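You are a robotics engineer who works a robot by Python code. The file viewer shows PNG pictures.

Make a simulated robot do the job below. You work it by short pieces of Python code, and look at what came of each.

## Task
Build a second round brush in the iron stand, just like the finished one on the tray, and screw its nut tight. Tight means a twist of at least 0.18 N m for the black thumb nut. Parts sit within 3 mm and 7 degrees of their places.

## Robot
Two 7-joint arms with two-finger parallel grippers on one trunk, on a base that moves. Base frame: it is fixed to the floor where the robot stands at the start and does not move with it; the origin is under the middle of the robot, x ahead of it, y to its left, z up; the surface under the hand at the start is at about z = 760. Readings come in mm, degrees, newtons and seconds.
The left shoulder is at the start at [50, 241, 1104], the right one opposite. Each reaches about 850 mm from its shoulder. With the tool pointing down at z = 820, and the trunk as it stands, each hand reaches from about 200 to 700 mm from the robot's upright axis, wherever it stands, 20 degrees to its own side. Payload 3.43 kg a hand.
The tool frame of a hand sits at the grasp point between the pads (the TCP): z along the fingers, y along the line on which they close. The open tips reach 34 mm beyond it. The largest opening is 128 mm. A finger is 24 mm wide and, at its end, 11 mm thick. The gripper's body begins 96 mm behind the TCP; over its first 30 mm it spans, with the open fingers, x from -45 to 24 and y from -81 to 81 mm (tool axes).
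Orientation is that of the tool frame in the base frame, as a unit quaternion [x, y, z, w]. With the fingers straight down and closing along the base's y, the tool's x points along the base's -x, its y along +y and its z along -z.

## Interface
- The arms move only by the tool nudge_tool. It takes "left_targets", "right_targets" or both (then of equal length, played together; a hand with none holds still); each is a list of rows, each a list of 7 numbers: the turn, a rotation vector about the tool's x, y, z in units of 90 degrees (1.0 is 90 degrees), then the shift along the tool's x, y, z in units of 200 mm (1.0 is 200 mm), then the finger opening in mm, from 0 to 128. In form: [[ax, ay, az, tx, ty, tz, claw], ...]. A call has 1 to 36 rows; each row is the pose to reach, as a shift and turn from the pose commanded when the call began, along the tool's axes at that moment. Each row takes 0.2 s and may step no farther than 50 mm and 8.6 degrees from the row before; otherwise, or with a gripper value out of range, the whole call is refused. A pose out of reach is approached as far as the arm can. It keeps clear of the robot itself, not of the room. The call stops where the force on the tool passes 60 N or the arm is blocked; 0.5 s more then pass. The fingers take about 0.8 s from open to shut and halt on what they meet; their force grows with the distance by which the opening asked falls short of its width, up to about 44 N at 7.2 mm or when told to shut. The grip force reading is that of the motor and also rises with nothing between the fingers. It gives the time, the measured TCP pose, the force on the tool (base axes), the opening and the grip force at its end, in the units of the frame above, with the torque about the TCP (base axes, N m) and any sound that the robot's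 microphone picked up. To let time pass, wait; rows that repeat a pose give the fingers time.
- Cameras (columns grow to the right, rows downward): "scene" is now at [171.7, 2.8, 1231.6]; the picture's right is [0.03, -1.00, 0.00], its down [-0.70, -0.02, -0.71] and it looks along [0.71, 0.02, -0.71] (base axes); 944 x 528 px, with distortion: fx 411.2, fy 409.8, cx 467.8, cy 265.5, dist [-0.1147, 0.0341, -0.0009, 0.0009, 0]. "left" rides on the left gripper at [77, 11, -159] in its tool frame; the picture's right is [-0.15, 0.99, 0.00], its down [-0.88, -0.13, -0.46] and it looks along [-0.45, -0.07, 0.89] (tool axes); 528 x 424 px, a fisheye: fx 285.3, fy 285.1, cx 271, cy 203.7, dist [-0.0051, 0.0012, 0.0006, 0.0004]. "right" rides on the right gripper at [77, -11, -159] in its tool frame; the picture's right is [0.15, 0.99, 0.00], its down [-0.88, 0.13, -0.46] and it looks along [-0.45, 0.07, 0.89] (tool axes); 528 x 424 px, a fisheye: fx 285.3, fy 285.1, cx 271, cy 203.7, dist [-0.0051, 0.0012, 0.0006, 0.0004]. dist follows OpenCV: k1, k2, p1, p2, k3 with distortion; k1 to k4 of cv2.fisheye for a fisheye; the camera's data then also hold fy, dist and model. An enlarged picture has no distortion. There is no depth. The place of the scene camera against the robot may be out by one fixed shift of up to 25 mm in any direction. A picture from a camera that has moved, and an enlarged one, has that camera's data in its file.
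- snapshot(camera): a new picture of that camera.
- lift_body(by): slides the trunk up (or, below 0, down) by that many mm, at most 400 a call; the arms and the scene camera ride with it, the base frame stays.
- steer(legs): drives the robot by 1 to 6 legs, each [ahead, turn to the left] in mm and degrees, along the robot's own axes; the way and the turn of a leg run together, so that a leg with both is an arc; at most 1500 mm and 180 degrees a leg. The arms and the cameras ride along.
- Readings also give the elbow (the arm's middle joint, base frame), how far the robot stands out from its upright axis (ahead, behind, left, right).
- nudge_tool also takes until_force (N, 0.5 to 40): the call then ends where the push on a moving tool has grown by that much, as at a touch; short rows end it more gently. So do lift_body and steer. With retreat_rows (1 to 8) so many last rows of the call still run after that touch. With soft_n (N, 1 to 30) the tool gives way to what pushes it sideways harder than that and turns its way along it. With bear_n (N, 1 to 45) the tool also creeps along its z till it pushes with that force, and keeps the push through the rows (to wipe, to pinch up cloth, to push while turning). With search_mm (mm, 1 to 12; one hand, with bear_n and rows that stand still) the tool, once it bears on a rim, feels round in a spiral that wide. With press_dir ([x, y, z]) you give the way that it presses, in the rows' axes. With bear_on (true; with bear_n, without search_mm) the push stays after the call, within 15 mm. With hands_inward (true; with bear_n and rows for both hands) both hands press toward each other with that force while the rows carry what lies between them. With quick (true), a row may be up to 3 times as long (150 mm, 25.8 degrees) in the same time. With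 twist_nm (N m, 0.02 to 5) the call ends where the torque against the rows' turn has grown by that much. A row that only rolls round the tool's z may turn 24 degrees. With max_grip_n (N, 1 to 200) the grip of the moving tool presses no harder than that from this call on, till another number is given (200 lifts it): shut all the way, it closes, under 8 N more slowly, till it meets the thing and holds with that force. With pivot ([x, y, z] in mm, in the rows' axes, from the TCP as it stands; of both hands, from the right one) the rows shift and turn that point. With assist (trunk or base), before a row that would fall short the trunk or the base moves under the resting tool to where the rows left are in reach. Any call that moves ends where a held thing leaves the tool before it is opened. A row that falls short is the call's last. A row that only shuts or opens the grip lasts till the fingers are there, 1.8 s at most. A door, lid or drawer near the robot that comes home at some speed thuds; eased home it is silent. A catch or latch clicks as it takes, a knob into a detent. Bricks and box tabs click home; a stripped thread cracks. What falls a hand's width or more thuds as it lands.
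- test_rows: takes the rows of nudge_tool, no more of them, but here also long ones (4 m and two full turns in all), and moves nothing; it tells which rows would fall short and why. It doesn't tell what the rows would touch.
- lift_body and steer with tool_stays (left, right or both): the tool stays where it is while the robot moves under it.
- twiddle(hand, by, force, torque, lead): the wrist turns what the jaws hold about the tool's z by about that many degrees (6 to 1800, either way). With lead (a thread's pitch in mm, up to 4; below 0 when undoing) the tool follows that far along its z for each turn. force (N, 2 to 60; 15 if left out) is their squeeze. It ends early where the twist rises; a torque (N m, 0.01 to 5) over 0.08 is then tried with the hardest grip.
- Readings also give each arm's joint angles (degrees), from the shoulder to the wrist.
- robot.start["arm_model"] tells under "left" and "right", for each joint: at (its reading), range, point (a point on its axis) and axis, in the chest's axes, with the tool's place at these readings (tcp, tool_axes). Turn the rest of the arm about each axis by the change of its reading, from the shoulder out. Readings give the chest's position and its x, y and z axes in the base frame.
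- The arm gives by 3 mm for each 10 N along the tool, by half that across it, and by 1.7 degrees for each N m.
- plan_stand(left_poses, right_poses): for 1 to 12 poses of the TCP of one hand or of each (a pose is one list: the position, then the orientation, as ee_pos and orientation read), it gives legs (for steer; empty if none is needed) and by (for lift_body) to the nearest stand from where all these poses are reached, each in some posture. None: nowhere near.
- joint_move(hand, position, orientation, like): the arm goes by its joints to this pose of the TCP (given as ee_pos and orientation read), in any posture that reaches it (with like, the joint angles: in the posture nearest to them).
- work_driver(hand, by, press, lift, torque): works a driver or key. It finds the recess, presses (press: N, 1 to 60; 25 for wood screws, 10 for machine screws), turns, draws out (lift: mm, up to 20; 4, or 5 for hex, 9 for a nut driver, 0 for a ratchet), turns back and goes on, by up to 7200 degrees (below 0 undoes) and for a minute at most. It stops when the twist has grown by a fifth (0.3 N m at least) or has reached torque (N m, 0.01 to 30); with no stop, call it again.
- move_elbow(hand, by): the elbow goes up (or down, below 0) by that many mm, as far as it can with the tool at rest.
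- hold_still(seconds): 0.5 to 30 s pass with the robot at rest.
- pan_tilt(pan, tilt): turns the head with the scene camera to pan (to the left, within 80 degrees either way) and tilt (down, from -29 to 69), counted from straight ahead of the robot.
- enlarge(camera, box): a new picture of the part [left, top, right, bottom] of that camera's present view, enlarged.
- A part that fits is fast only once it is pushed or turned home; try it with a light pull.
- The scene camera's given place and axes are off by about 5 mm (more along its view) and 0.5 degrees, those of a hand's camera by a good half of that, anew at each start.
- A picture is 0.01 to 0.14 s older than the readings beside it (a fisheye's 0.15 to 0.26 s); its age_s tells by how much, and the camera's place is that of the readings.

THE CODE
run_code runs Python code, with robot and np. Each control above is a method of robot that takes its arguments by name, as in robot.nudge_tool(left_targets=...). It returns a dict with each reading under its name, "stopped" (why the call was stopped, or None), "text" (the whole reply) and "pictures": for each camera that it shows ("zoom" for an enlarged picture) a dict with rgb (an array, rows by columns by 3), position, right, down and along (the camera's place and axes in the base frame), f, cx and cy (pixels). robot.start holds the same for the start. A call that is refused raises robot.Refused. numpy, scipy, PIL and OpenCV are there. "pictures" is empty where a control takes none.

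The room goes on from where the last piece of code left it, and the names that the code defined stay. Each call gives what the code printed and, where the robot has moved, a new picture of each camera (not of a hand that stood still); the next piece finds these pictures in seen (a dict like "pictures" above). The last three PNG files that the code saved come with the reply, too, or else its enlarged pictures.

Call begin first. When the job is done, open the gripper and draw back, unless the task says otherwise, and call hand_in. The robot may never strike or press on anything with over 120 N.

Request:
begin()

```text
The code runs in /workdir/runs/start0.
t: 0.0
left_ee_pos: [430.0, 99.1, 1085.5]
left_orientation: [0.0, 1.0, 0.0, 0.0]
left_force: [0.2, -1.1, 0.5]
left_ft_torque: [0.01, 0.02, 0.0]
left_width: 128.1
left_grip_force: 0.0
left_joint angles: [115.3, 25.8, -83.7, 90.0, -66.4, 106.4, -111.1]
left_elbow: [308.8, 358.4, 1231.5]
right_ee_pos: [345.1, -141.2, 1088.1]
right_orientation: [-0.001, 1.0, 0.0, 0.0]
right_force: [-0.4, -0.4, 0.2]
right_ft_torque: [-0.02, 0.03, 0.01]
right_width: 128.0
right_grip_force: 0.0
right_joint angles: [107.2, 35.2, -66.2, 110.1, -62.9, 115.2, -96.0]
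right_elbow: [301.7, -403.4, 1190.2]
trunk travel left (down, up): [-275.0, 126.0]
robot x, y, heading: [0.5, -1.0, 0.0]
stands out: [474.0, 280.0, 421.0, 473.0]
chest position: [0.5, -0.1, 1104.1]
chest axes: [[1.0, 0.0, 0.0], [0.0, 1.0, 0.0], [0.0, 0.0, 1.0]]
head pan, tilt: [1.6, 44.8]
at 0 s; pictures: scene, right, left
```

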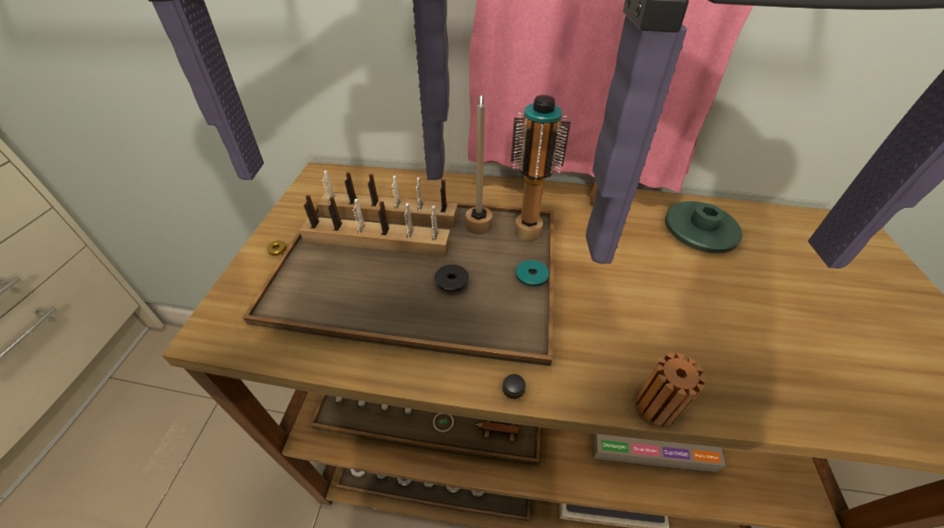

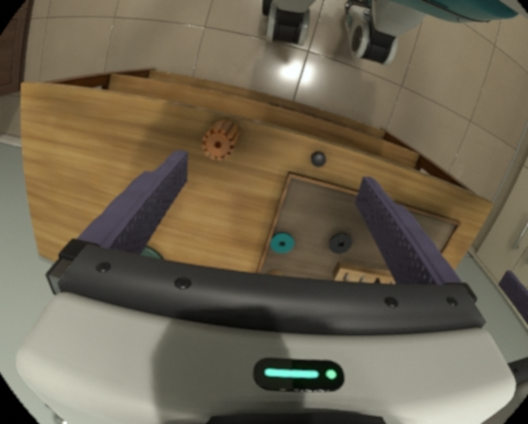

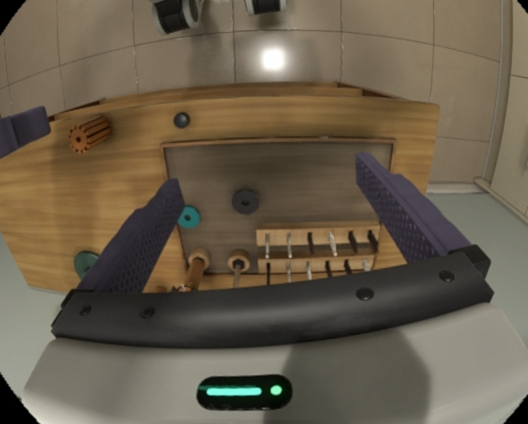

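```python
from PIL import Image
import cv2, json
print(robot.start.keys())
print(json.dumps(robot.start["arm_model"], default=str))
for k,p in robot.start["pictures"].items():
    print(k,{a:b for a,b in p.items() if a!='rgb'})
r=robot.enlarge(camera="scene", box=[440,80,620,260])
print({a:b for a,b in r['pictures']['zoom'].items() if a!='rgb'}, r['pictures']['zoom']['rgb'].shape)
r=robot.enlarge(camera="scene", box=[280,150,480,280])
r=robot.enlarge(camera="scene", box=[410,230,730,440])
```

```text
dict_keys(['stopped', 'text', 't', 'left_ee_pos', 'left_orientation', 'left_force', 'left_ft_torque', 'left_width', 'left_grip_force', 'left_joint angles', 'left_elbow', 'right_ee_pos', 'right_orientation', 'right_force', 'right_ft_torque', 'right_width', 'right_grip_force', 'right_joint angles', 'right_elbow', 'trunk travel left (down, up)', 'robot x, y, heading', 'stands out', 'chest position', 'chest axes', 'head pan, tilt', 'pictures', 'arm_model'])
{"left": {"at": [115.27, 25.84, -83.74, 89.97, -66.43, 106.44, -111.11], "range": [[-66.0, 170.0], [-23.0, 147.0], [-147.0, 147.0], [2.0, 144.0], [-164.0, 164.0], [-115.0, 115.0], [-172.0, 172.0]], "point": [[50.0, 176.7, 0.0], [50.0, 241.1, 0.0], [125.7, 281.7, 35.7], [309.2, 358.4, 124.8], [358.7, 281.2, 159.7], [429.2, 98.8, 217.6], [429.2, 98.8, 162.6]], "axis": [[0.0, -1.0, 0.0], [-0.4269, 0.0, 0.9043], [-0.8139, -0.4359, -0.3842], [0.4673, -0.0982, -0.8786], [-0.3456, 0.8944, -0.2838], [0.9327, 0.3607, 0.0008], [-0.001, 0.0005, 1.0]], "slides": [false, false, false, false, false, false, false], "tcp": [429.4, 98.7, -18.4], "tool_axes": [[-1.0, -0.0006, -0.001], [-0.0006, 1.0, -0.0005], [0.001, -0.0005, -1.0]]}, "right": {"at": [107.22, 35.24, -66.24, 110.07, -62.86, 115.16, -95.96], "range": [[-66.0, 170.0], [-23.0, 147.0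], [-147.0, 147.0], [2.0, 144.0], [-164.0, 164.0], [-115.0, 115.0], [-172.0, 172.0]], "point": [[50.0, -176.8, 0.0], [50.0, -241.2, 0.0], [122.6, -294.8, 22.5], [299.5, -405.1, 85.8], [325.9, -324.4, 134.9], [345.1, -140.7, 221.6], [345.1, -140.7, 166.6]], "axis": [[0.0, -1.0, 0.0], [0.296, 0.0, -0.9552], [0.7801, -0.577, 0.2418], [-0.493, -0.329, 0.8054], [0.0942, 0.9001, 0.4253], [-0.9946, 0.104, 0.0001], [-0.0001, 0.0001, -1.0]], "slides": [false, false, false, false, false, false, false], "tcp": [345.1, -140.7, -14.4], "tool_axes": [[-1.0, 0.0001, 0.0001], [0.0001, 1.0, 0.0001], [-0.0001, 0.0001, -1.0]]}}
scene {'position': array([ 171.7,    2.8, 1231.6]), 'right': array([ 0.0271, -0.9996,  0.    ]), 'down': array([-0.7049, -0.0191, -0.7091]), 'along': array([ 0.7088,  0.0192, -0.7051]), 'f': 411.2, 'cx': 467.8, 'cy': 265.5, 'fy': 409.8, 'dist': array([-0.1147,  0.0341, -0.0009,  0.0009,  0.    ]), 'model': 'radial', 'age_s': 0.078}
right {'position': array([ 266.9, -152.8, 1246.7]), 'right': array([-0.1463,  0.9892,  0.0021]), 'down': array([0.8803, 0.1292, 0.4565]), 'along': array([ 0.4513,  0.0687, -0.8897]), 'f': 285.3, 'cx': 271.0, 'cy': 203.7, 'fy': 285.1, 'dist': array([-0.0051,  0.0012,  0.0006,  0.0004]), 'model': 'fisheye', 'age_s': 0.232}
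left {'position': array([ 352.3,  109.3, 1244. ]), 'right': array([ 0.1471,  0.9891, -0.0014]), 'down': array([ 0.88  , -0.1303,  0.4567]), 'along': array([ 0.4514, -0.0683, -0.8896]), 'f': 285.3, 'cx': 271.0, 'cy': 203.7, 'fy': 285.1, 'dist': array([-0.0051,  0.0012,  0.0006,  0.0004]), 'model': 'fisheye', 'age_s': 0.2}
{'position': array([ 171.7,    2.8, 1231.6]), 'right': array([ 0.0271, -0.9996,  0.    ]), 'down': array([-0.7049, -0.0191, -0.7091]), 'along': array([ 0.7088,  0.0192, -0.7051]), 'f': 1147.5, 'cx': 291.6, 'cy': 538.2, 'age_s': 0.078} (523, 944, 3)
at 0 s; pictures: 002_zoom.png, 003_zoom.png, 004_zoom.png
```

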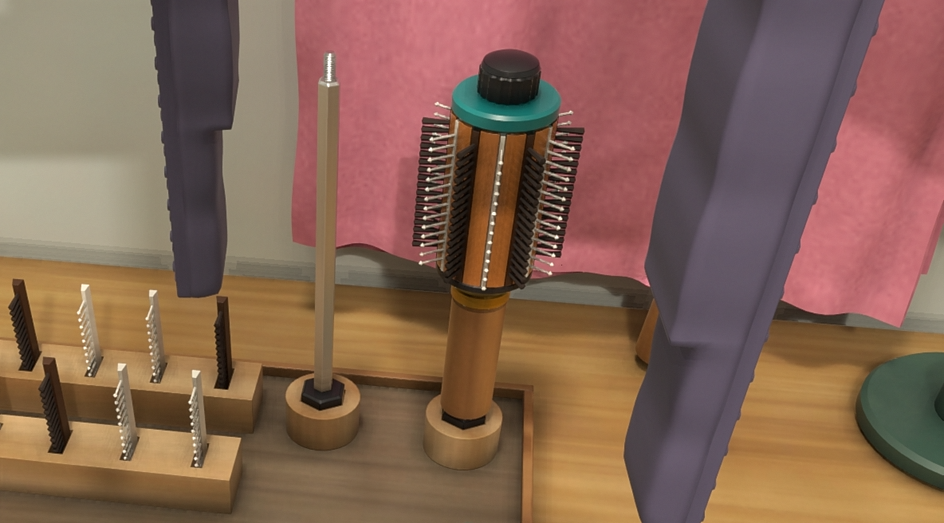

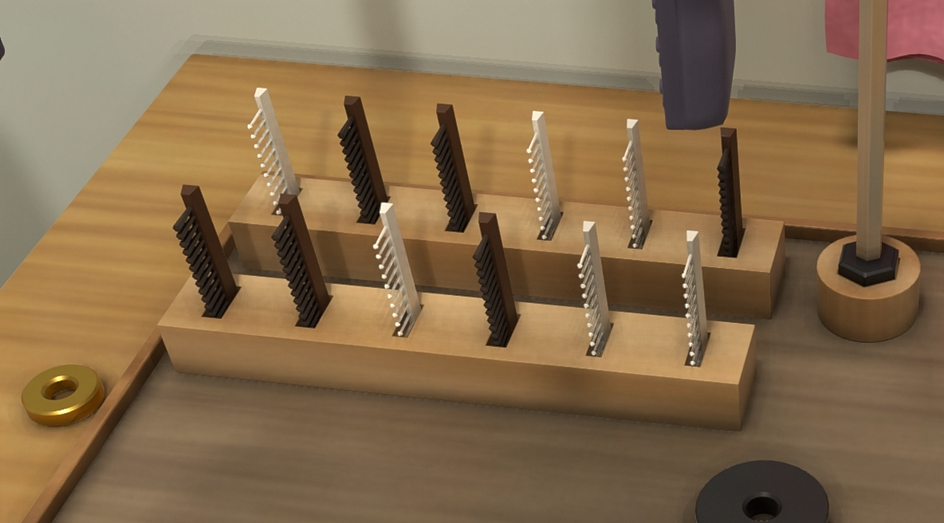

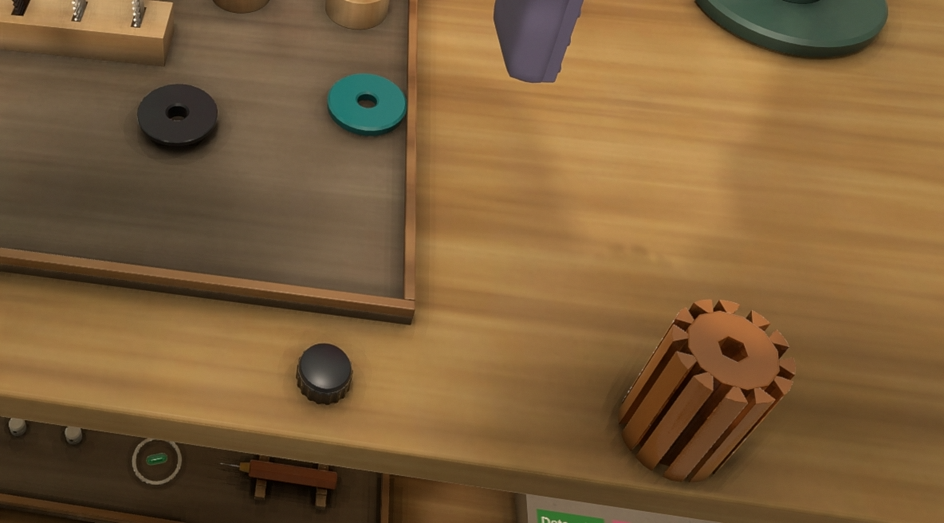

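```python
from scipy.spatial.transform import Rotation as Rot, Slerp
import time
S={'last':robot.start}
def upd(r):
    S['last']=r; return r
def pose(h):
    r=S['last']
    return np.array(r[h+'_ee_pos'],float), Rot.from_quat(r[h+'_orientation'])
def Rdown(yaw=0):
    # fingers down; yaw=0: closing along base y, tool x = -X
    return Rot.from_euler('z',yaw,degrees=True)*Rot.from_quat([0,1,0,0])
GR={'left':128.,'right':128.}
def mkrows(h,way,step=45,astep=8,grip=None,base=None):
    p0,R0=pose(h) if base is None else base
    rows=[];pp,RR=p0,R0
    g=GR[h] if grip is None else grip
    for w in way:
        p=np.array(w[0],float) if w[0] is not None else pp; R=w[1] if len(w)>1 and w[1] is not None else RR
        d=np.linalg.norm(p-pp); rv=(RR.inv()*R).as_rotvec(); a=np.degrees(np.linalg.norm(rv))
        n=max(1,int(np.ceil(d/step)),int(np.ceil(a/astep)))
        for i in range(1,n+1):
            pi=pp+(p-pp)*i/n; Ri=RR*Rot.from_rotvec(rv*i/n)
            rows.append(list((R0.inv()*Ri).as_rotvec()/(np.pi/2))+list(R0.inv().apply(pi-p0)/200)+[g])
        pp,RR=p,R
    return [[float(x) for x in r] for r in rows]
def brief(r,h=None):
    for k in ([h] if h else ['left','right']):
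        R=Rot.from_quat(r[k+'_orientation']).as_matrix()
        print(k,'pos',r[k+'_ee_pos'],'x',R[:,0].round(3),'z',R[:,2].round(3),'F',r[k+'_force'],'T',r[k+'_ft_torque'],'w',r[k+'_width'],'g',r[k+'_grip_force'])
    ex={k:v for k,v in r.items() if k not in robot.start}
    print('   t',r['t'],'stopped:',r['stopped'],ex if ex else '')
def go(h,p=None,R=None,way=None,step=45,astep=8,grip=None,quiet=False,**kw):
    if way is None: way=[(p,R)]
    if grip is not None: GR[h]=grip
    rows=mkrows(h,way,step,astep)
    assert len(rows)<=36,len(rows)
    r=upd(robot.nudge_tool(**{h+'_targets':rows},**kw))
    if not quiet or r['stopped']: brief(r,h)
    return r
def test(h,p=None,R=None,way=None):
    if way is None: way=[(p,R)]
    rows=mkrows(h,way,step=100,astep=25)
    r=robot.test_rows(**{h+'_targets':rows}); print(r['text']); return r
def proj(c,P):
    P=np.atleast_2d(np.array(P,float))-c['position']
    X=np.stack([P@c['right'],P@c['down'],P@c['along']],1)
    K=np.array([[c['f'],0,c['cx']],[0,c.get('fy',c['f']),c['cy']],[0,0,1]])
    m=c.get('model')
    if m=='fisheye':
        return cv2.fisheye.projectPoints(X[None].copy(),np.zeros(3),np.zeros(3),K,np.array(c['dist'],float))[0].reshape(-1,2)
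    return cv2.projectPoints(X,np.zeros(3),np.zeros(3),K,np.array(c['dist'],float) if m else np.zeros(5))[0].reshape(-1,2)
def ray(c,uv):
    K=np.array([[c['f'],0,c['cx']],[0,c.get('fy',c['f']),c['cy']],[0,0,1]])
    m=c.get('model'); uv=np.array(uv,float).reshape(-1,1,2)
    if m=='fisheye': n=cv2.fisheye.undistortPoints(uv,K,np.array(c['dist'],float)).reshape(-1,2)
    elif m: n=cv2.undistortPointsIter(uv,K,np.array(c['dist'],float),None,None,(3,50,1e-9)).reshape(-1,2)
    else: n=((uv.reshape(-1,2)-[c['cx'],c['cy']])/[c['f'],c.get('fy',c['f'])])
    d=n[:,:1]*c['right']+n[:,1:]*c['down']+c['along']
    d/=np.linalg.norm(d,axis=1)[:,None]
    return d[0] if len(d)==1 else d
def onz(c,uv,z):
    d=ray(c,uv)
    if d.ndim==1: return c['position']+d*(z-c['position'][2])/d[2]
    return c['position']+d*((z-c['position'][2])/d[:,2])[:,None]
def tri(obs):
    A=np.zeros((3,3));b=np.zeros(3)
    for c,uv in obs:
        d=ray(c,uv);M=np.eye(3)-np.outer(d,d);A+=M;b+=M@c['position']
    P=np.linalg.solve(A,b)
    return P,[round(float(np.linalg.norm(np.cross(P-c['position'],ray(c,uv)))),2) for c,uv in obs]
def zoom(cam,box):
    return robot.enlarge(camera=cam,box=[int(round(b)) for b in box])['pictures']['zoom']
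def snap(cam):
    return robot.snapshot(camera=cam)['pictures'][cam]
def save(name,im):
    Image.fromarray(np.ascontiguousarray(im)).save(name)
np.set_printoptions(precision=2,suppress=True,linewidth=160)
c0=robot.start['pictures']
for n,uv in dict(ring=(276,248),disc=(451,280),cap=(532,273),nut=(513,388),barrel=(660,410),stand=(703,228),rodholder=(478,226),fin=(529,232),handle=(600,198),corner=(163,355),bc=(308,163)).items():
    print(n,onz(c0['scene'],uv,762))
go('left',[380,330,1100]); go('right',[380,-330,1100])
```

```text
ring [677.79 350.16 762.  ]
disc [610.77  40.99 762.  ]
cap [629.51 -87.18 762.  ]
nut [426.24 -47.08 762.  ]
barrel [ 397.2 -227.3  762. ]
stand [ 754.25 -417.86  762.  ]
rodholder [745.13   0.02 762.  ]
fin [731.04 -90.4  762.  ]
handle [ 840.22 -240.01  762.  ]
corner [453.28 438.   762.  ]
bc [959.84 381.75 762.  ]
left pos [377.7, 330.4, 1099.6] x [-1. -0. -0.] z [ 0.   -0.01 -1.  ] F [-0.5, 0.3, 0.6] T [0.03, -0.02, 0.01] w 128.1 g 0.2
   t 1.7 stopped: None {"left joints allow a turn about the tool's z of": [30.0, -320.0]}
right pos [378.6, -329.8, 1101.7] x [-1. -0. -0.] z [-0.  0. -1.] F [-0.3, 0.0, 0.1] T [-0.01, 0.01, -0.01] w 128.0 g 0.0
   t 3.2 stopped: None {"right joints allow a turn about the tool's z of": [320.0, -30.0]}
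at 3 s; pictures: scene, right, left
```

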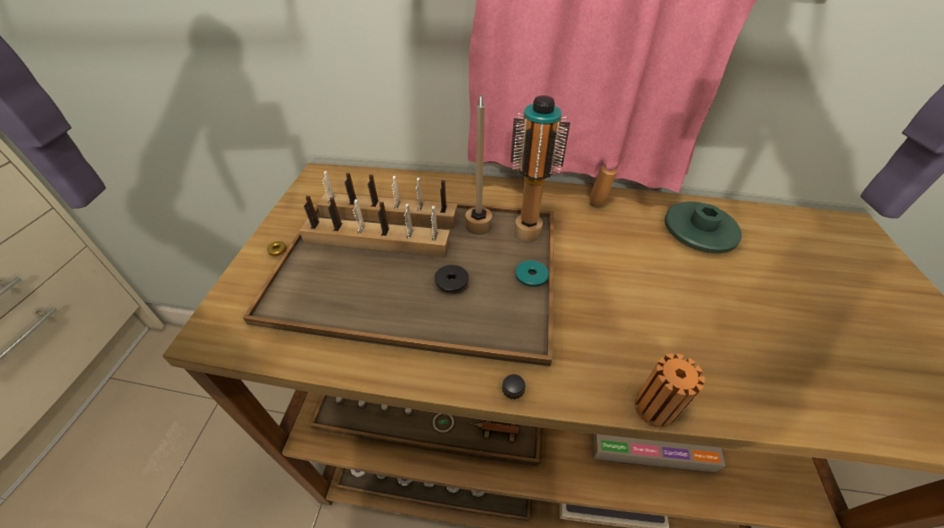

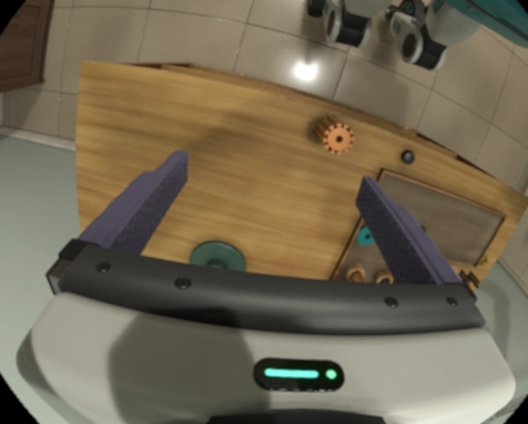

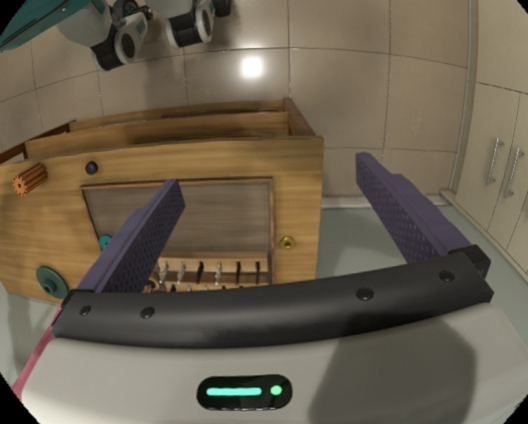

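```python
z1=zoom('scene',[490,90,600,185]); z2=zoom('scene',[460,165,630,250]); z3=zoom('scene',[630,180,780,270])
for z in (z1,z2,z3): print(z['f'],z['cx'],z['cy'])
```

```text
2141.9 59.0 945.2
2233.2 42.9 583.7
2236.1 -880.7 495.5
at 3 s; pictures: 008_zoom.png, 009_zoom.png, 010_zoom.png
```

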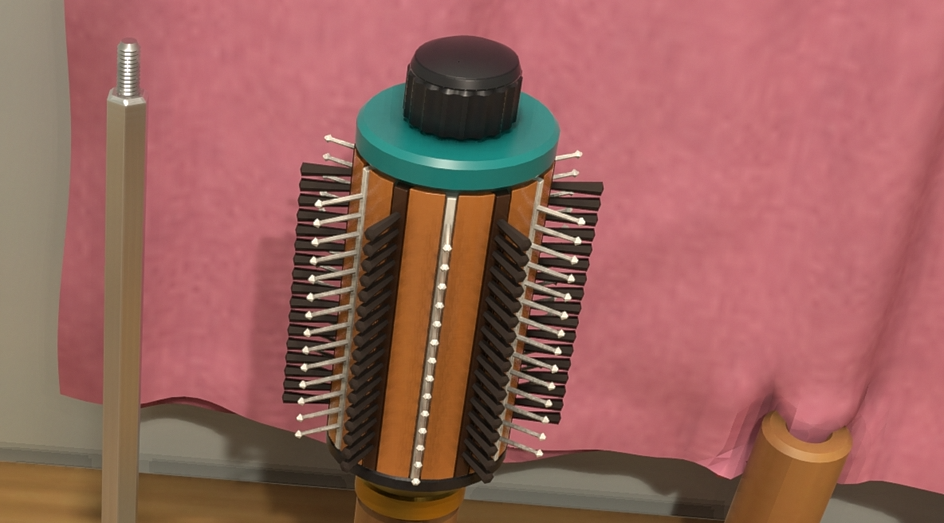

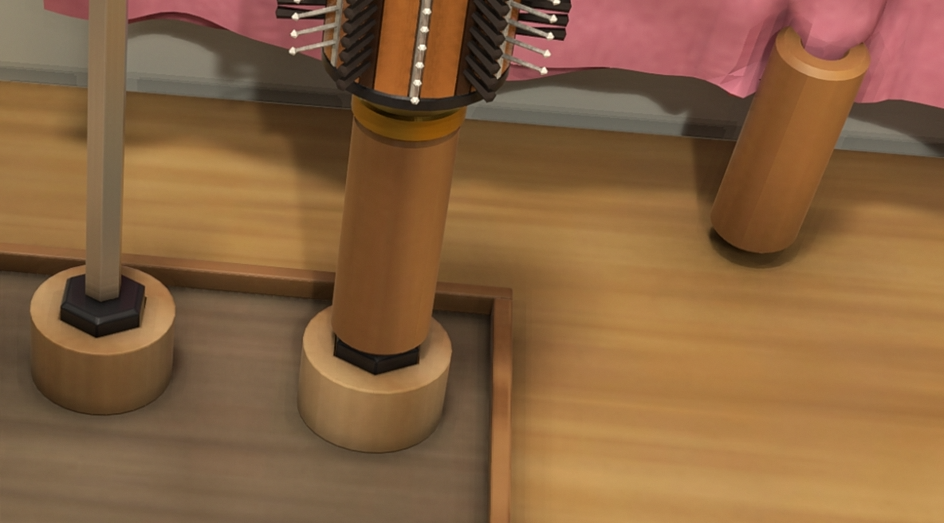

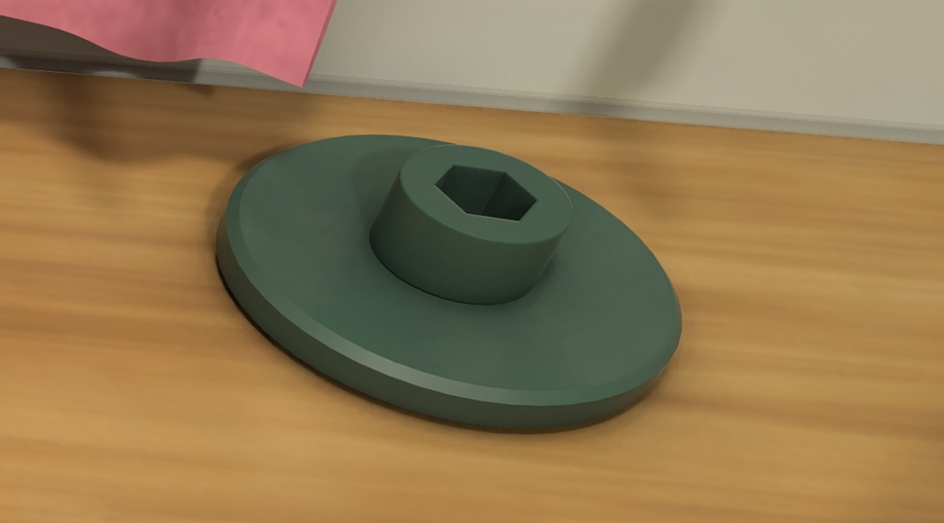

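```python
print(S['last']['text'])
for nm,p in dict(stand=[754,-418,1060],rack=[760,200,860],handle=[840,-240,860]).items():
    r=robot.plan_stand(right_poses=[p+[0,1,0,0]]); print(nm,r['text'])
r=upd(robot.pan_tilt(pan=0,tilt=69)); 
zr=zoom('right',[280,0,528,200]); zl=zoom('left',[0,0,340,200])
```

```text
t: 3.2
left_ee_pos: [377.9, 329.9, 1099.4]
left_orientation: [0.0, 1.0, 0.001, 0.001]
left_force: [-0.2, 0.0, 1.0]
left_ft_torque: [-0.01, 0.02, 0.03]
left_width: 128.1
left_grip_force: 0.0
left_joint angles: [131.2, 62.8, -97.6, 103.2, -63.9, 113.5, -135.3]
left_elbow: [171.7, 508.0, 1207.5]
right_ee_pos: [378.6, -329.8, 1101.7]
right_orientation: [-0.001, 1.0, 0.002, 0.0]
right_force: [-0.3, 0.0, 0.1]
right_ft_torque: [-0.01, 0.01, -0.01]
right_width: 128.0
right_grip_force: 0.0
right_joint angles: [132.2, 62.4, -98.8, 102.5, -63.4, 113.2, -135.8]
right_elbow: [171.3, -506.3, 1210.2]
right joints allow a turn about the tool's z of: [320.0, -30.0]
trunk travel left (down, up): [-275.0, 126.0]
robot x, y, heading: [0.5, -1.0, 0.0]
stands out: [427.0, 280.0, 573.0, 572.0]
chest position: [0.4, -0.9, 1104.4]
chest axes: [[1.0, 0.0, 0.0001], [0.0, 1.0, -0.0001], [-0.0001, 0.0001, 1.0]]
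head pan, tilt: [1.6, 44.8]
stand legs: [[0.0, -63.4], [167.7, 0.0], [0.0, 123.4]]
by: 100.0
rack legs: [[0.0, 45.0], [106.1, 0.0], [0.0, 15.0]]
by: 0.0
handle legs: [[0.0, -63.4], [167.7, 0.0], [0.0, 123.4]]
by: 0.0
at 4 s; pictures: scene, 015_zoom.png, 016_zoom.png
```

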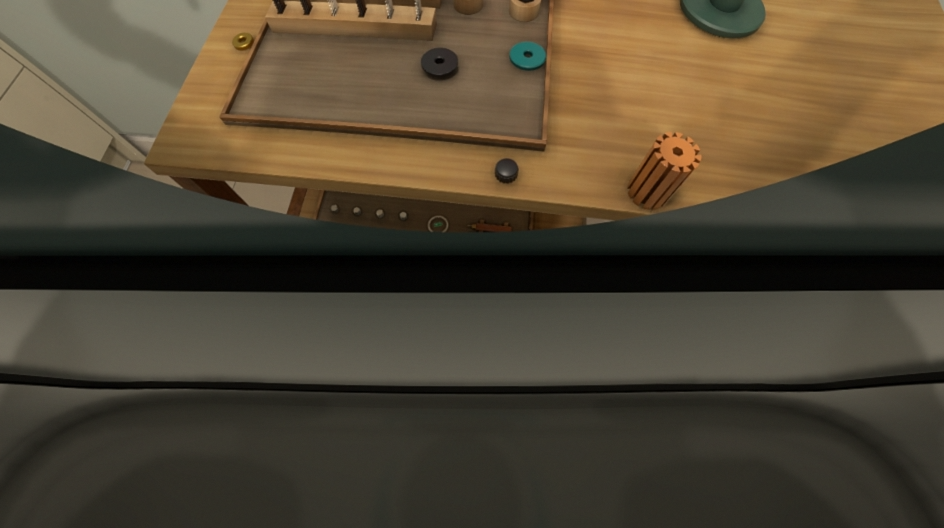

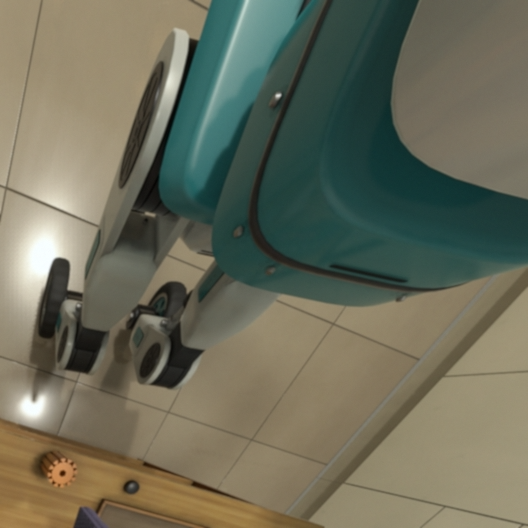

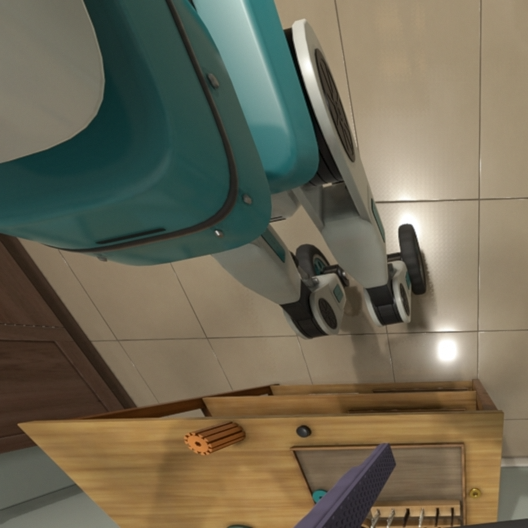

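```python
print('Lknee',tri([(zl,(390,325)),(zr,(165,388))]))
print('Rknee',tri([(zl,(315,338)),(zr,(80,372))]))
print('chest slot L',tri([(zl,(163,231)),(zr,(405,281))]))
print('chest slot R',tri([(zl,(97,244)),(zr,(332,267))]))
print('nut',tri([(zl,(304,431)),(zr,(131,487))]))
print('barrel top',tri([(zl,(197,443)),(zr,(62,473))]))
print('table corners',onz(zl,(20,423),760),onz(zl,(503,411),760))
print('table edge r',onz(zr,(0,420),760),onz(zr,(300,517),760))
r=upd(robot.pan_tilt(pan=0,tilt=45))
print(r['text'])
```

```text
Lknee (array([192.42, 125.46, 451.49]), [0.25, 0.25])
Rknee (array([ 191.21, -124.59,  453.34]), [0.84, 0.84])
chest slot L (array([137.9 ,  37.01, 935.12]), [0.61, 0.61])
chest slot R (array([138.54, -41.28, 936.2 ]), [1.8, 1.8])
nut (array([409.59, -50.41, 774.53]), [0.02, 0.02])
barrel top (array([ 385.84, -218.09,  849.06]), [0.97, 0.97])
table corners [ 296.07 -718.02  760.  ] [434.51 416.37 760.  ]
table edge r [ 326.56 -330.55  760.  ] [423.7 353.8 760. ]
t: 5.7
left_ee_pos: [378.0, 329.9, 1099.4]
left_orientation: [0.0, 1.0, 0.001, 0.001]
left_force: [-0.7, 0.4, 0.2]
left_ft_torque: [-0.01, 0.0, 0.04]
left_width: 128.1
left_grip_force: 0.0
left_joint angles: [131.2, 62.8, -97.6, 103.2, -63.9, 113.6, -135.3]
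left_elbow: [170.3, 507.6, 1208.9]
right_ee_pos: [378.6, -329.4, 1101.8]
right_orientation: [0.0, 1.0, 0.0, 0.0]
right_force: [0.9, -0.1, -0.1]
right_ft_torque: [0.04, 0.01, 0.0]
right_width: 128.0
right_grip_force: 0.0
right_joint angles: [132.2, 62.3, -98.7, 102.7, -63.5, 113.3, -135.6]
right_elbow: [171.9, -505.5, 1211.3]
trunk travel left (down, up): [-275.0, 126.0]
robot x, y, heading: [0.5, -1.0, 0.0]
stands out: [427.0, 280.0, 572.0, 571.0]
chest position: [0.5, -1.0, 1104.4]
chest axes: [[1.0, 0.0, 0.0], [0.0, 1.0, 0.0], [0.0, 0.0, 1.0]]
head pan, tilt: [0.0, 44.9]
at 6 s; pictures: scene
```

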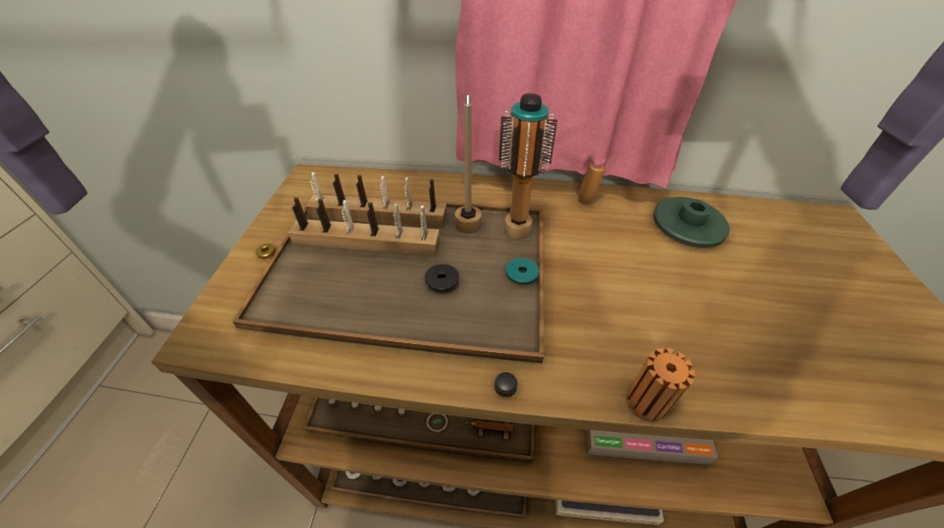

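```python
r=upd(robot.lift_body(by=110)); brief(r); print(r['chest position'], r['trunk travel left (down, up)'])
zr=zoom('right',[280,0,480,150]); zl=zoom('left',[40,0,300,150])
```

```text
left pos [378.6, 330.5, 1209.1] x [-1. -0. -0.] z [ 0.  0. -1.] F [-0.4, 0.2, -0.1] T [-0.02, 0.0, 0.0] w 128.1 g 0.0
right pos [379.7, -329.7, 1211.3] x [-1.  0.  0.] z [-0.  0. -1.] F [-0.4, 0.3, 1.3] T [0.0, -0.01, -0.01] w 128.0 g 0.1
   t 7.6 stopped: None 
[0.4, -0.4, 1215.0] [-385.0, 16.0]
at 8 s; pictures: scene, right, left, 021_zoom.png, 022_zoom.png
```

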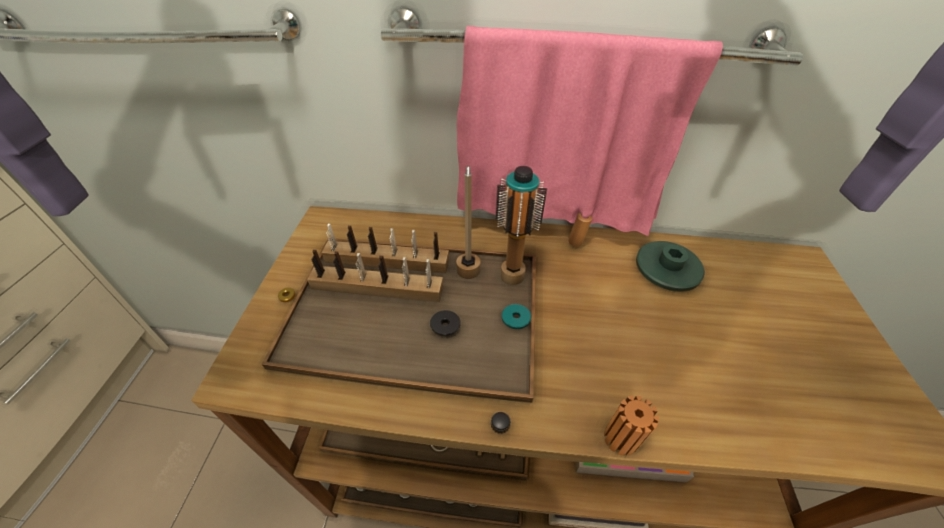

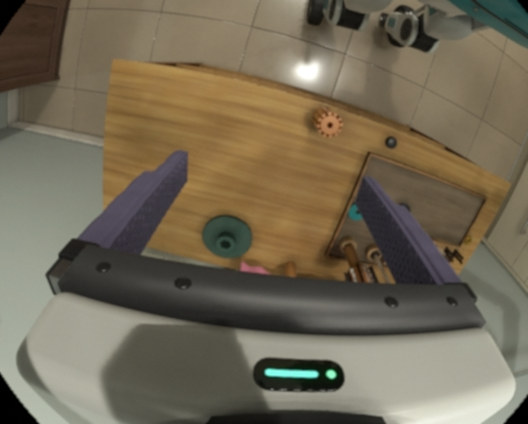

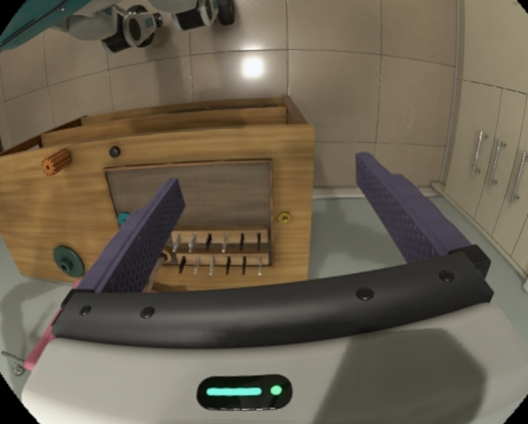

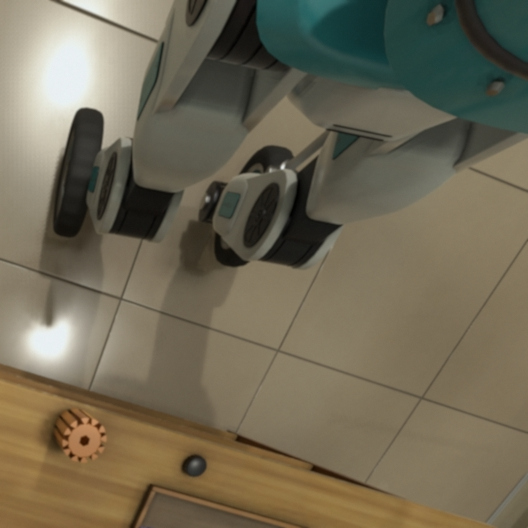

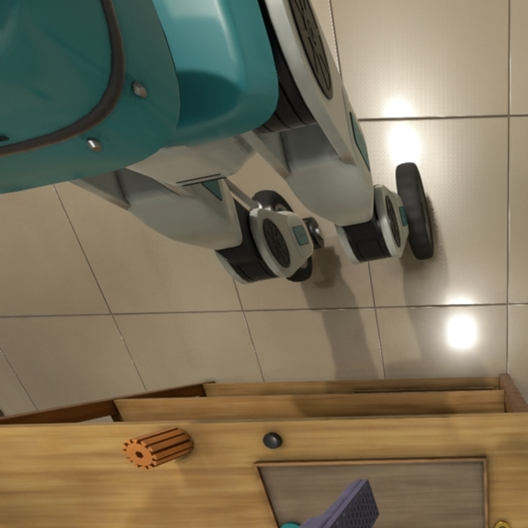

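```python
print('Lknee',tri([(zl,(372,262)),(zr,(288,266))]))
print('Rknee',tri([(zl,(255,281)),(zr,(135,238))]))
print('Lwheel front',onz(zl,(424,259),120),'back',onz(zl,(405,163),120))
print('shelf corner',tri([(zl,(205,383)),(zr,(10,375))]))
def Rt(yaw=0,pitch=0):
    # fingers lean by pitch toward heading yaw; camera on the under (robot's) side
    return Rot.from_euler('z',yaw,degrees=True)*Rot.from_euler('y',-pitch,degrees=True)*Rot.from_quat([0,1,0,0])
sc1=snap('scene')
go('right',[480,-420,1200],Rt(0,45)); go('left',[480,200,1200],Rt(-20,45))
cr1=snap('right'); cl1=snap('left')
```

```text
Lknee (array([131.08, 125.21, 493.04]), [0.98, 0.98])
Rknee (array([ 130.02, -128.69,  498.06]), [1.02, 1.02])
Lwheel front [ 75.7  188.63 120.  ] back [-137.95  185.55  120.  ]
shelf corner (array([ 326.47, -290.25,  562.88]), [22.21, 22.21])
right pos [479.3, -419.3, 1200.8] x [-0.7  -0.   -0.71] z [ 0.71  0.01 -0.7 ] F [0.4, -0.2, -0.8] T [-0.06, -0.01, -0.02] w 128.0 g 0.1
   t 9.3 stopped: None {"right joints allow a turn about the tool's z of": [320.0, -20.0]}
left pos [479.8, 200.6, 1198.7] x [-0.67  0.24 -0.71] z [ 0.67 -0.24 -0.71] F [-1.0, -0.4, -0.2] T [0.03, 0.01, 0.0] w 128.1 g 0.0
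   t 11.1 stopped: None {"left joints allow a turn about the tool's z of": [30.0, -300.0]}
at 11 s; pictures: scene, right, left
```

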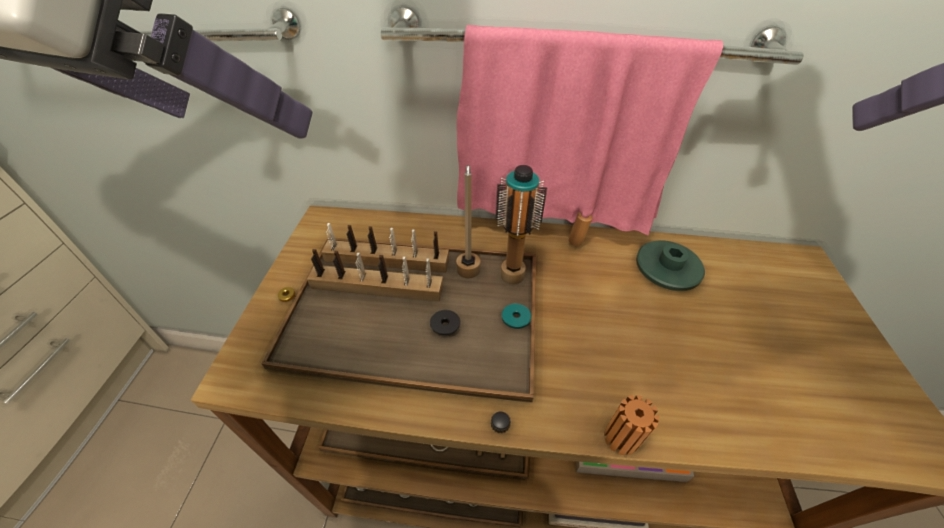

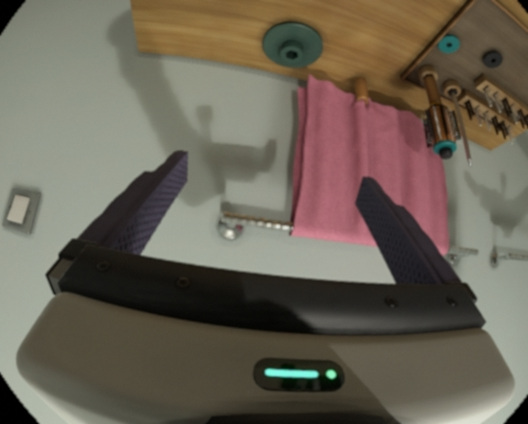

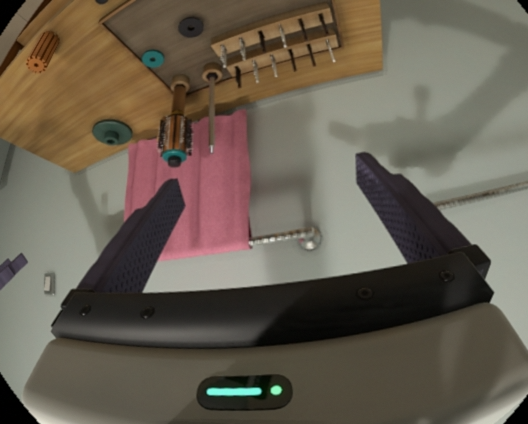

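```python
nT=np.array([np.cos(np.radians(-7)),np.sin(np.radians(-7))]); tT=np.array([-nT[1],nT[0]])
def uv(P): return np.array([np.dot(P[:2],nT)-381,np.dot(P[:2],tT),P[2]])
def xy(u,v,z): q=(u+381)*nT+v*tT; return np.array([q[0],q[1],z])
def rep(n,obs):
    P,e=tri(obs); print(n,P,'uv',uv(P),e); return P
rep('rail L end',[(cr1,(477,252)),(cl1,(319,231))])
rep('rail L end sc',[(sc1,(383,35)),(cl1,(319,231))])
rep('rail R end',[(cr1,(222,214)),(sc1,(801,57))])
rep('mount R',[(cr1,(231,228)),(sc1,(770,42))])
rep('mount L',[(cl1,(310,239)),(sc1,(405,21))])
rep('rod tip',[(cr1,(470,164)),(cl1,(212,152))])
rep('rod tip sc',[(sc1,(468,168)),(cl1,(212,152))])
rep('fin nut',[(cr1,(446,153)),(cl1,(174,161))])
rep('stand',[(cr1,(291,55)),(cl1,(108,137))])
rep('stand sc',[(cr1,(291,55)),(sc1,(676,253))])
rep('cap',[(cr1,(449,45)),(cl1,(153,59))])
rep('cap sc',[(cr1,(449,45)),(sc1,(516,315))])
rep('disc',[(cr1,(493,59)),(cl1,(191,27))])
rep('handle top',[(cr1,(363,99)),(sc1,(585,217))])
for c,p in [(cr1,(140,52)),(cl1,(383,70)),(cl1,(72,171))]: print(uv(onz(c,p,760)))
```

```text
rail L end [ 841.47  134.17 1146.04] uv [ 437.85  235.72 1146.04] [4.57, 4.57]
rail L end sc [ 859.57  131.05 1154.73] uv [ 456.19  234.83 1154.73] [7.69, 7.69]
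rail R end [ 762.63 -477.08 1156.48] uv [ 434.09 -380.59 1156.48] [15.52, 15.52]
mount R [ 824.82 -463.4  1161.23] uv [ 494.15 -359.43 1161.23] [12.78, 12.78]
mount L [ 896.8    99.8  1162.84] uv [ 496.95  208.35 1162.84] [10.55, 10.55]
rod tip [703.19  -5.52 993.21] uv [317.63  80.22 993.21] [3.21, 3.21]
rod tip sc [ 700.16    0.28 1009.03] uv [ 313.91   85.61 1009.03] [8.12, 8.12]
fin nut [686.75 -86.71 992.98] uv [311.2   -2.37 992.98] [1.39, 1.39]
stand [ 709.87 -394.8   802.33] uv [ 371.69 -305.35  802.33] [6.57, 6.57]
stand sc [ 715.22 -394.21  819.85] uv [ 376.93 -304.11  819.85] [9.19, 9.19]
cap [592.67 -85.11 780.32] uv [217.62 -12.25 780.32] [0.95, 0.95]
cap sc [598.47 -83.67 785.07] uv [223.21 -10.11 785.07] [8.55, 8.55]
disc [574.62  32.77 781.02] uv [185.34 102.56 781.02] [2.36, 2.36]
handle top [ 771.68 -222.67  855.38] uv [ 412.06 -126.96  855.38] [12.44, 12.44]
[ 490.56 -657.65  760.  ]
[497.11 470.52 760.  ]
[ 478.04 -676.22  760.  ]
at 11 s; pictures: none, as the robot has not moved
```

```python
r=upd(robot.steer(legs=[[0,-7],[150,0]])); brief(r); print(r['robot x, y, heading'],r['chest position'],r['stands out'])
go('right',xy(150,-250,1080),Rt(-7,0)); go('left',xy(150,250,1080),Rt(-7,0))
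print(S['last']['text'])
```

```text
left pos [606.4, 128.0, 1201.0] x [-0.63  0.32 -0.71] z [ 0.63 -0.32 -0.71] F [0.7, 0.3, -0.7] T [-0.06, -0.01, 0.0] w 128.1 g 0.0
right pos [529.6, -487.6, 1199.9] x [-0.7   0.09 -0.71] z [ 0.7  -0.08 -0.71] F [-0.2, -0.4, 0.2] T [0.04, 0.01, 0.0] w 128.0 g 0.1
   t 17.3 stopped: stopped in leg 2: the robot was blocked (the scanner: something stands in the base's way); the commanded pose is now the measured one {'stops so far': 1, 'stopped in leg 2': "the robot was blocked (the scanner: something stands in the base's way); the commanded pose is now the measured one"}
[106.3, -13.9, -7.1] [105.2, -13.5, 1212.9] [535.0, 280.0, 573.0, 610.0]
right pos [498.0, -313.3, 1080.2] x [-0.99  0.13 -0.  ] z [ 0. -0. -1.] F [0.1, 0.2, 0.0] T [0.01, 0.02, -0.02] w 128.0 g 0.1
   t 19.5 stopped: None {"right joints allow a turn about the tool's z of": [310.0, -40.0], 'stops so far': 1}
left pos [559.4, 183.7, 1079.3] x [-0.99  0.12 -0.  ] z [ 0. -0. -1.] F [-0.4, -0.3, 0.2] T [0.01, 0.0, 0.02] w 128.1 g 0.1
   t 21.5 stopped: None {"left joints allow a turn about the tool's z of": [40.0, -310.0], 'stops so far': 1}
t: 21.5
left_ee_pos: [559.4, 183.7, 1079.3]
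left_orientation: [0.061, 0.998, -0.002, 0.001]
left_force: [-0.4, -0.3, 0.2]
left_ft_torque: [0.01, 0.0, 0.02]
left_width: 128.1
left_grip_force: 0.1
left_joint angles: [116.5, 53.9, -104.3, 108.7, -73.1, 91.9, -126.8]
left_elbow: [390.6, 436.7, 1296.9]
right_ee_pos: [498.1, -313.1, 1080.6]
right_orientation: [0.063, 0.998, 0.0, 0.001]
right_force: [-0.2, 0.2, -0.5]
right_ft_torque: [0.0, 0.03, 0.01]
right_width: 128.0
right_grip_force: 0.1
right_joint angles: [114.6, 53.7, -101.8, 108.4, -73.8, 93.2, -126.2]
right_elbow: [278.4, -517.7, 1295.3]
left joints allow a turn about the tool's z of: [40.0, -310.0]
trunk travel left (down, up): [-385.0, 16.0]
robot x, y, heading: [106.2, -13.9, -7.1]
stands out: [473.0, 280.0, 547.0, 546.0]
chest position: [105.6, -12.9, 1215.9]
chest axes: [[0.9925, -0.122, 0.0002], [0.122, 0.9925, 0.0], [-0.0002, 0.0, 1.0]]
head pan, tilt: [0.0, 44.9]
stops so far: 1
at 22 s; pictures: scene, right, left
```

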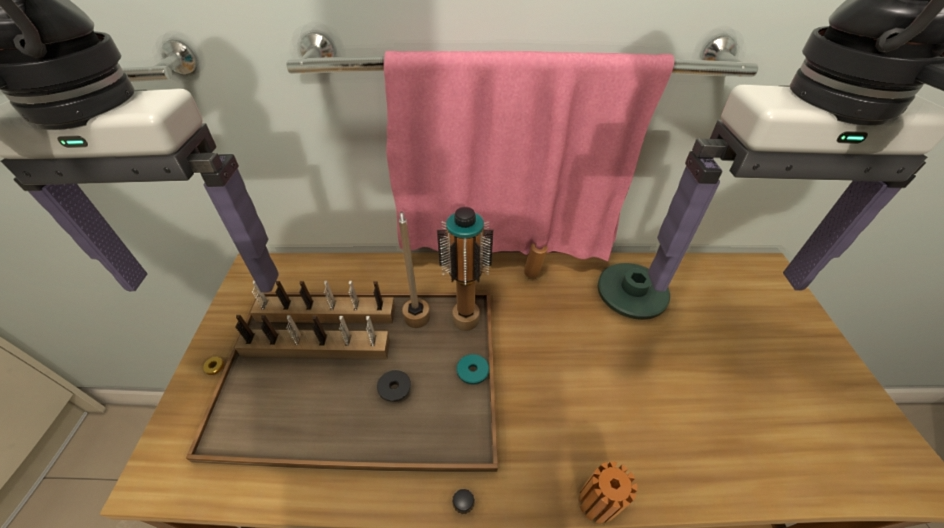

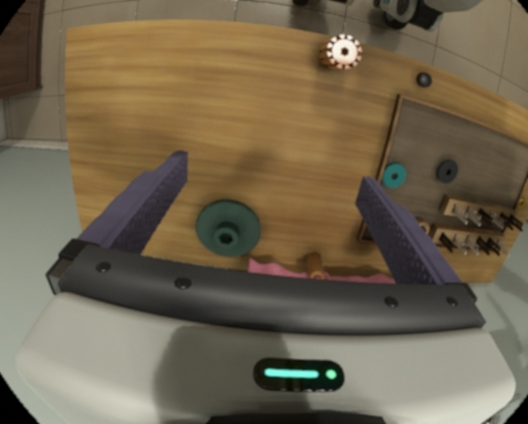

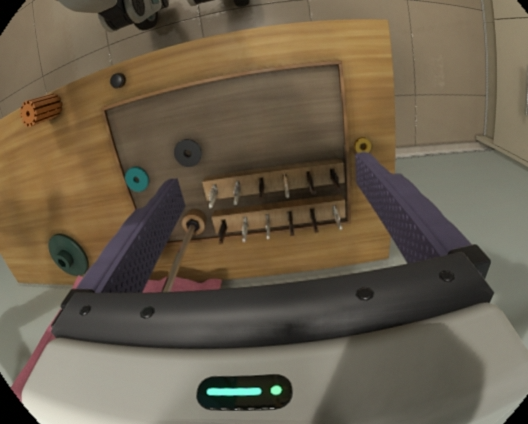

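```python
def zat(cam,P,half,c=None):
    c=snap(cam) if c is None else c
    q=proj(c,P)[0]; H,W=c['rgb'].shape[:2]
    hx=half*(W/H if cam=='scene' else 1)
    b=[max(0,q[0]-hx),max(0,q[1]-half),min(W,q[0]+hx),min(H,q[1]+half)]
    z=zoom(cam,b); z['cam']=cam; z['hand']={h:pose(h) for h in ('left','right')}
    return z
stand0=xy(372,-305,780)
ST0=[zat('right',stand0,45)]
go('right',xy(290,-300,950),Rt(-7,10))
ST0.append(zat('right',stand0,65))
zh=zat('right',xy(410,-127,810),55)
zs0=zoom('scene',[500,225,690,330])
```

```text
right pos [629.6, -379.8, 948.5] x [-0.98  0.12 -0.17] z [ 0.17 -0.02 -0.98] F [0.2, -0.9, -0.6] T [-0.01, 0.01, 0.0] w 128.0 g 0.1
   t 23.6 stopped: None {"right joints allow a turn about the tool's z of": [310.0, -30.0], 'stops so far': 1}
at 24 s; pictures: scene, right, 038_zoom.png, 040_zoom.png, 041_zoom.png
```

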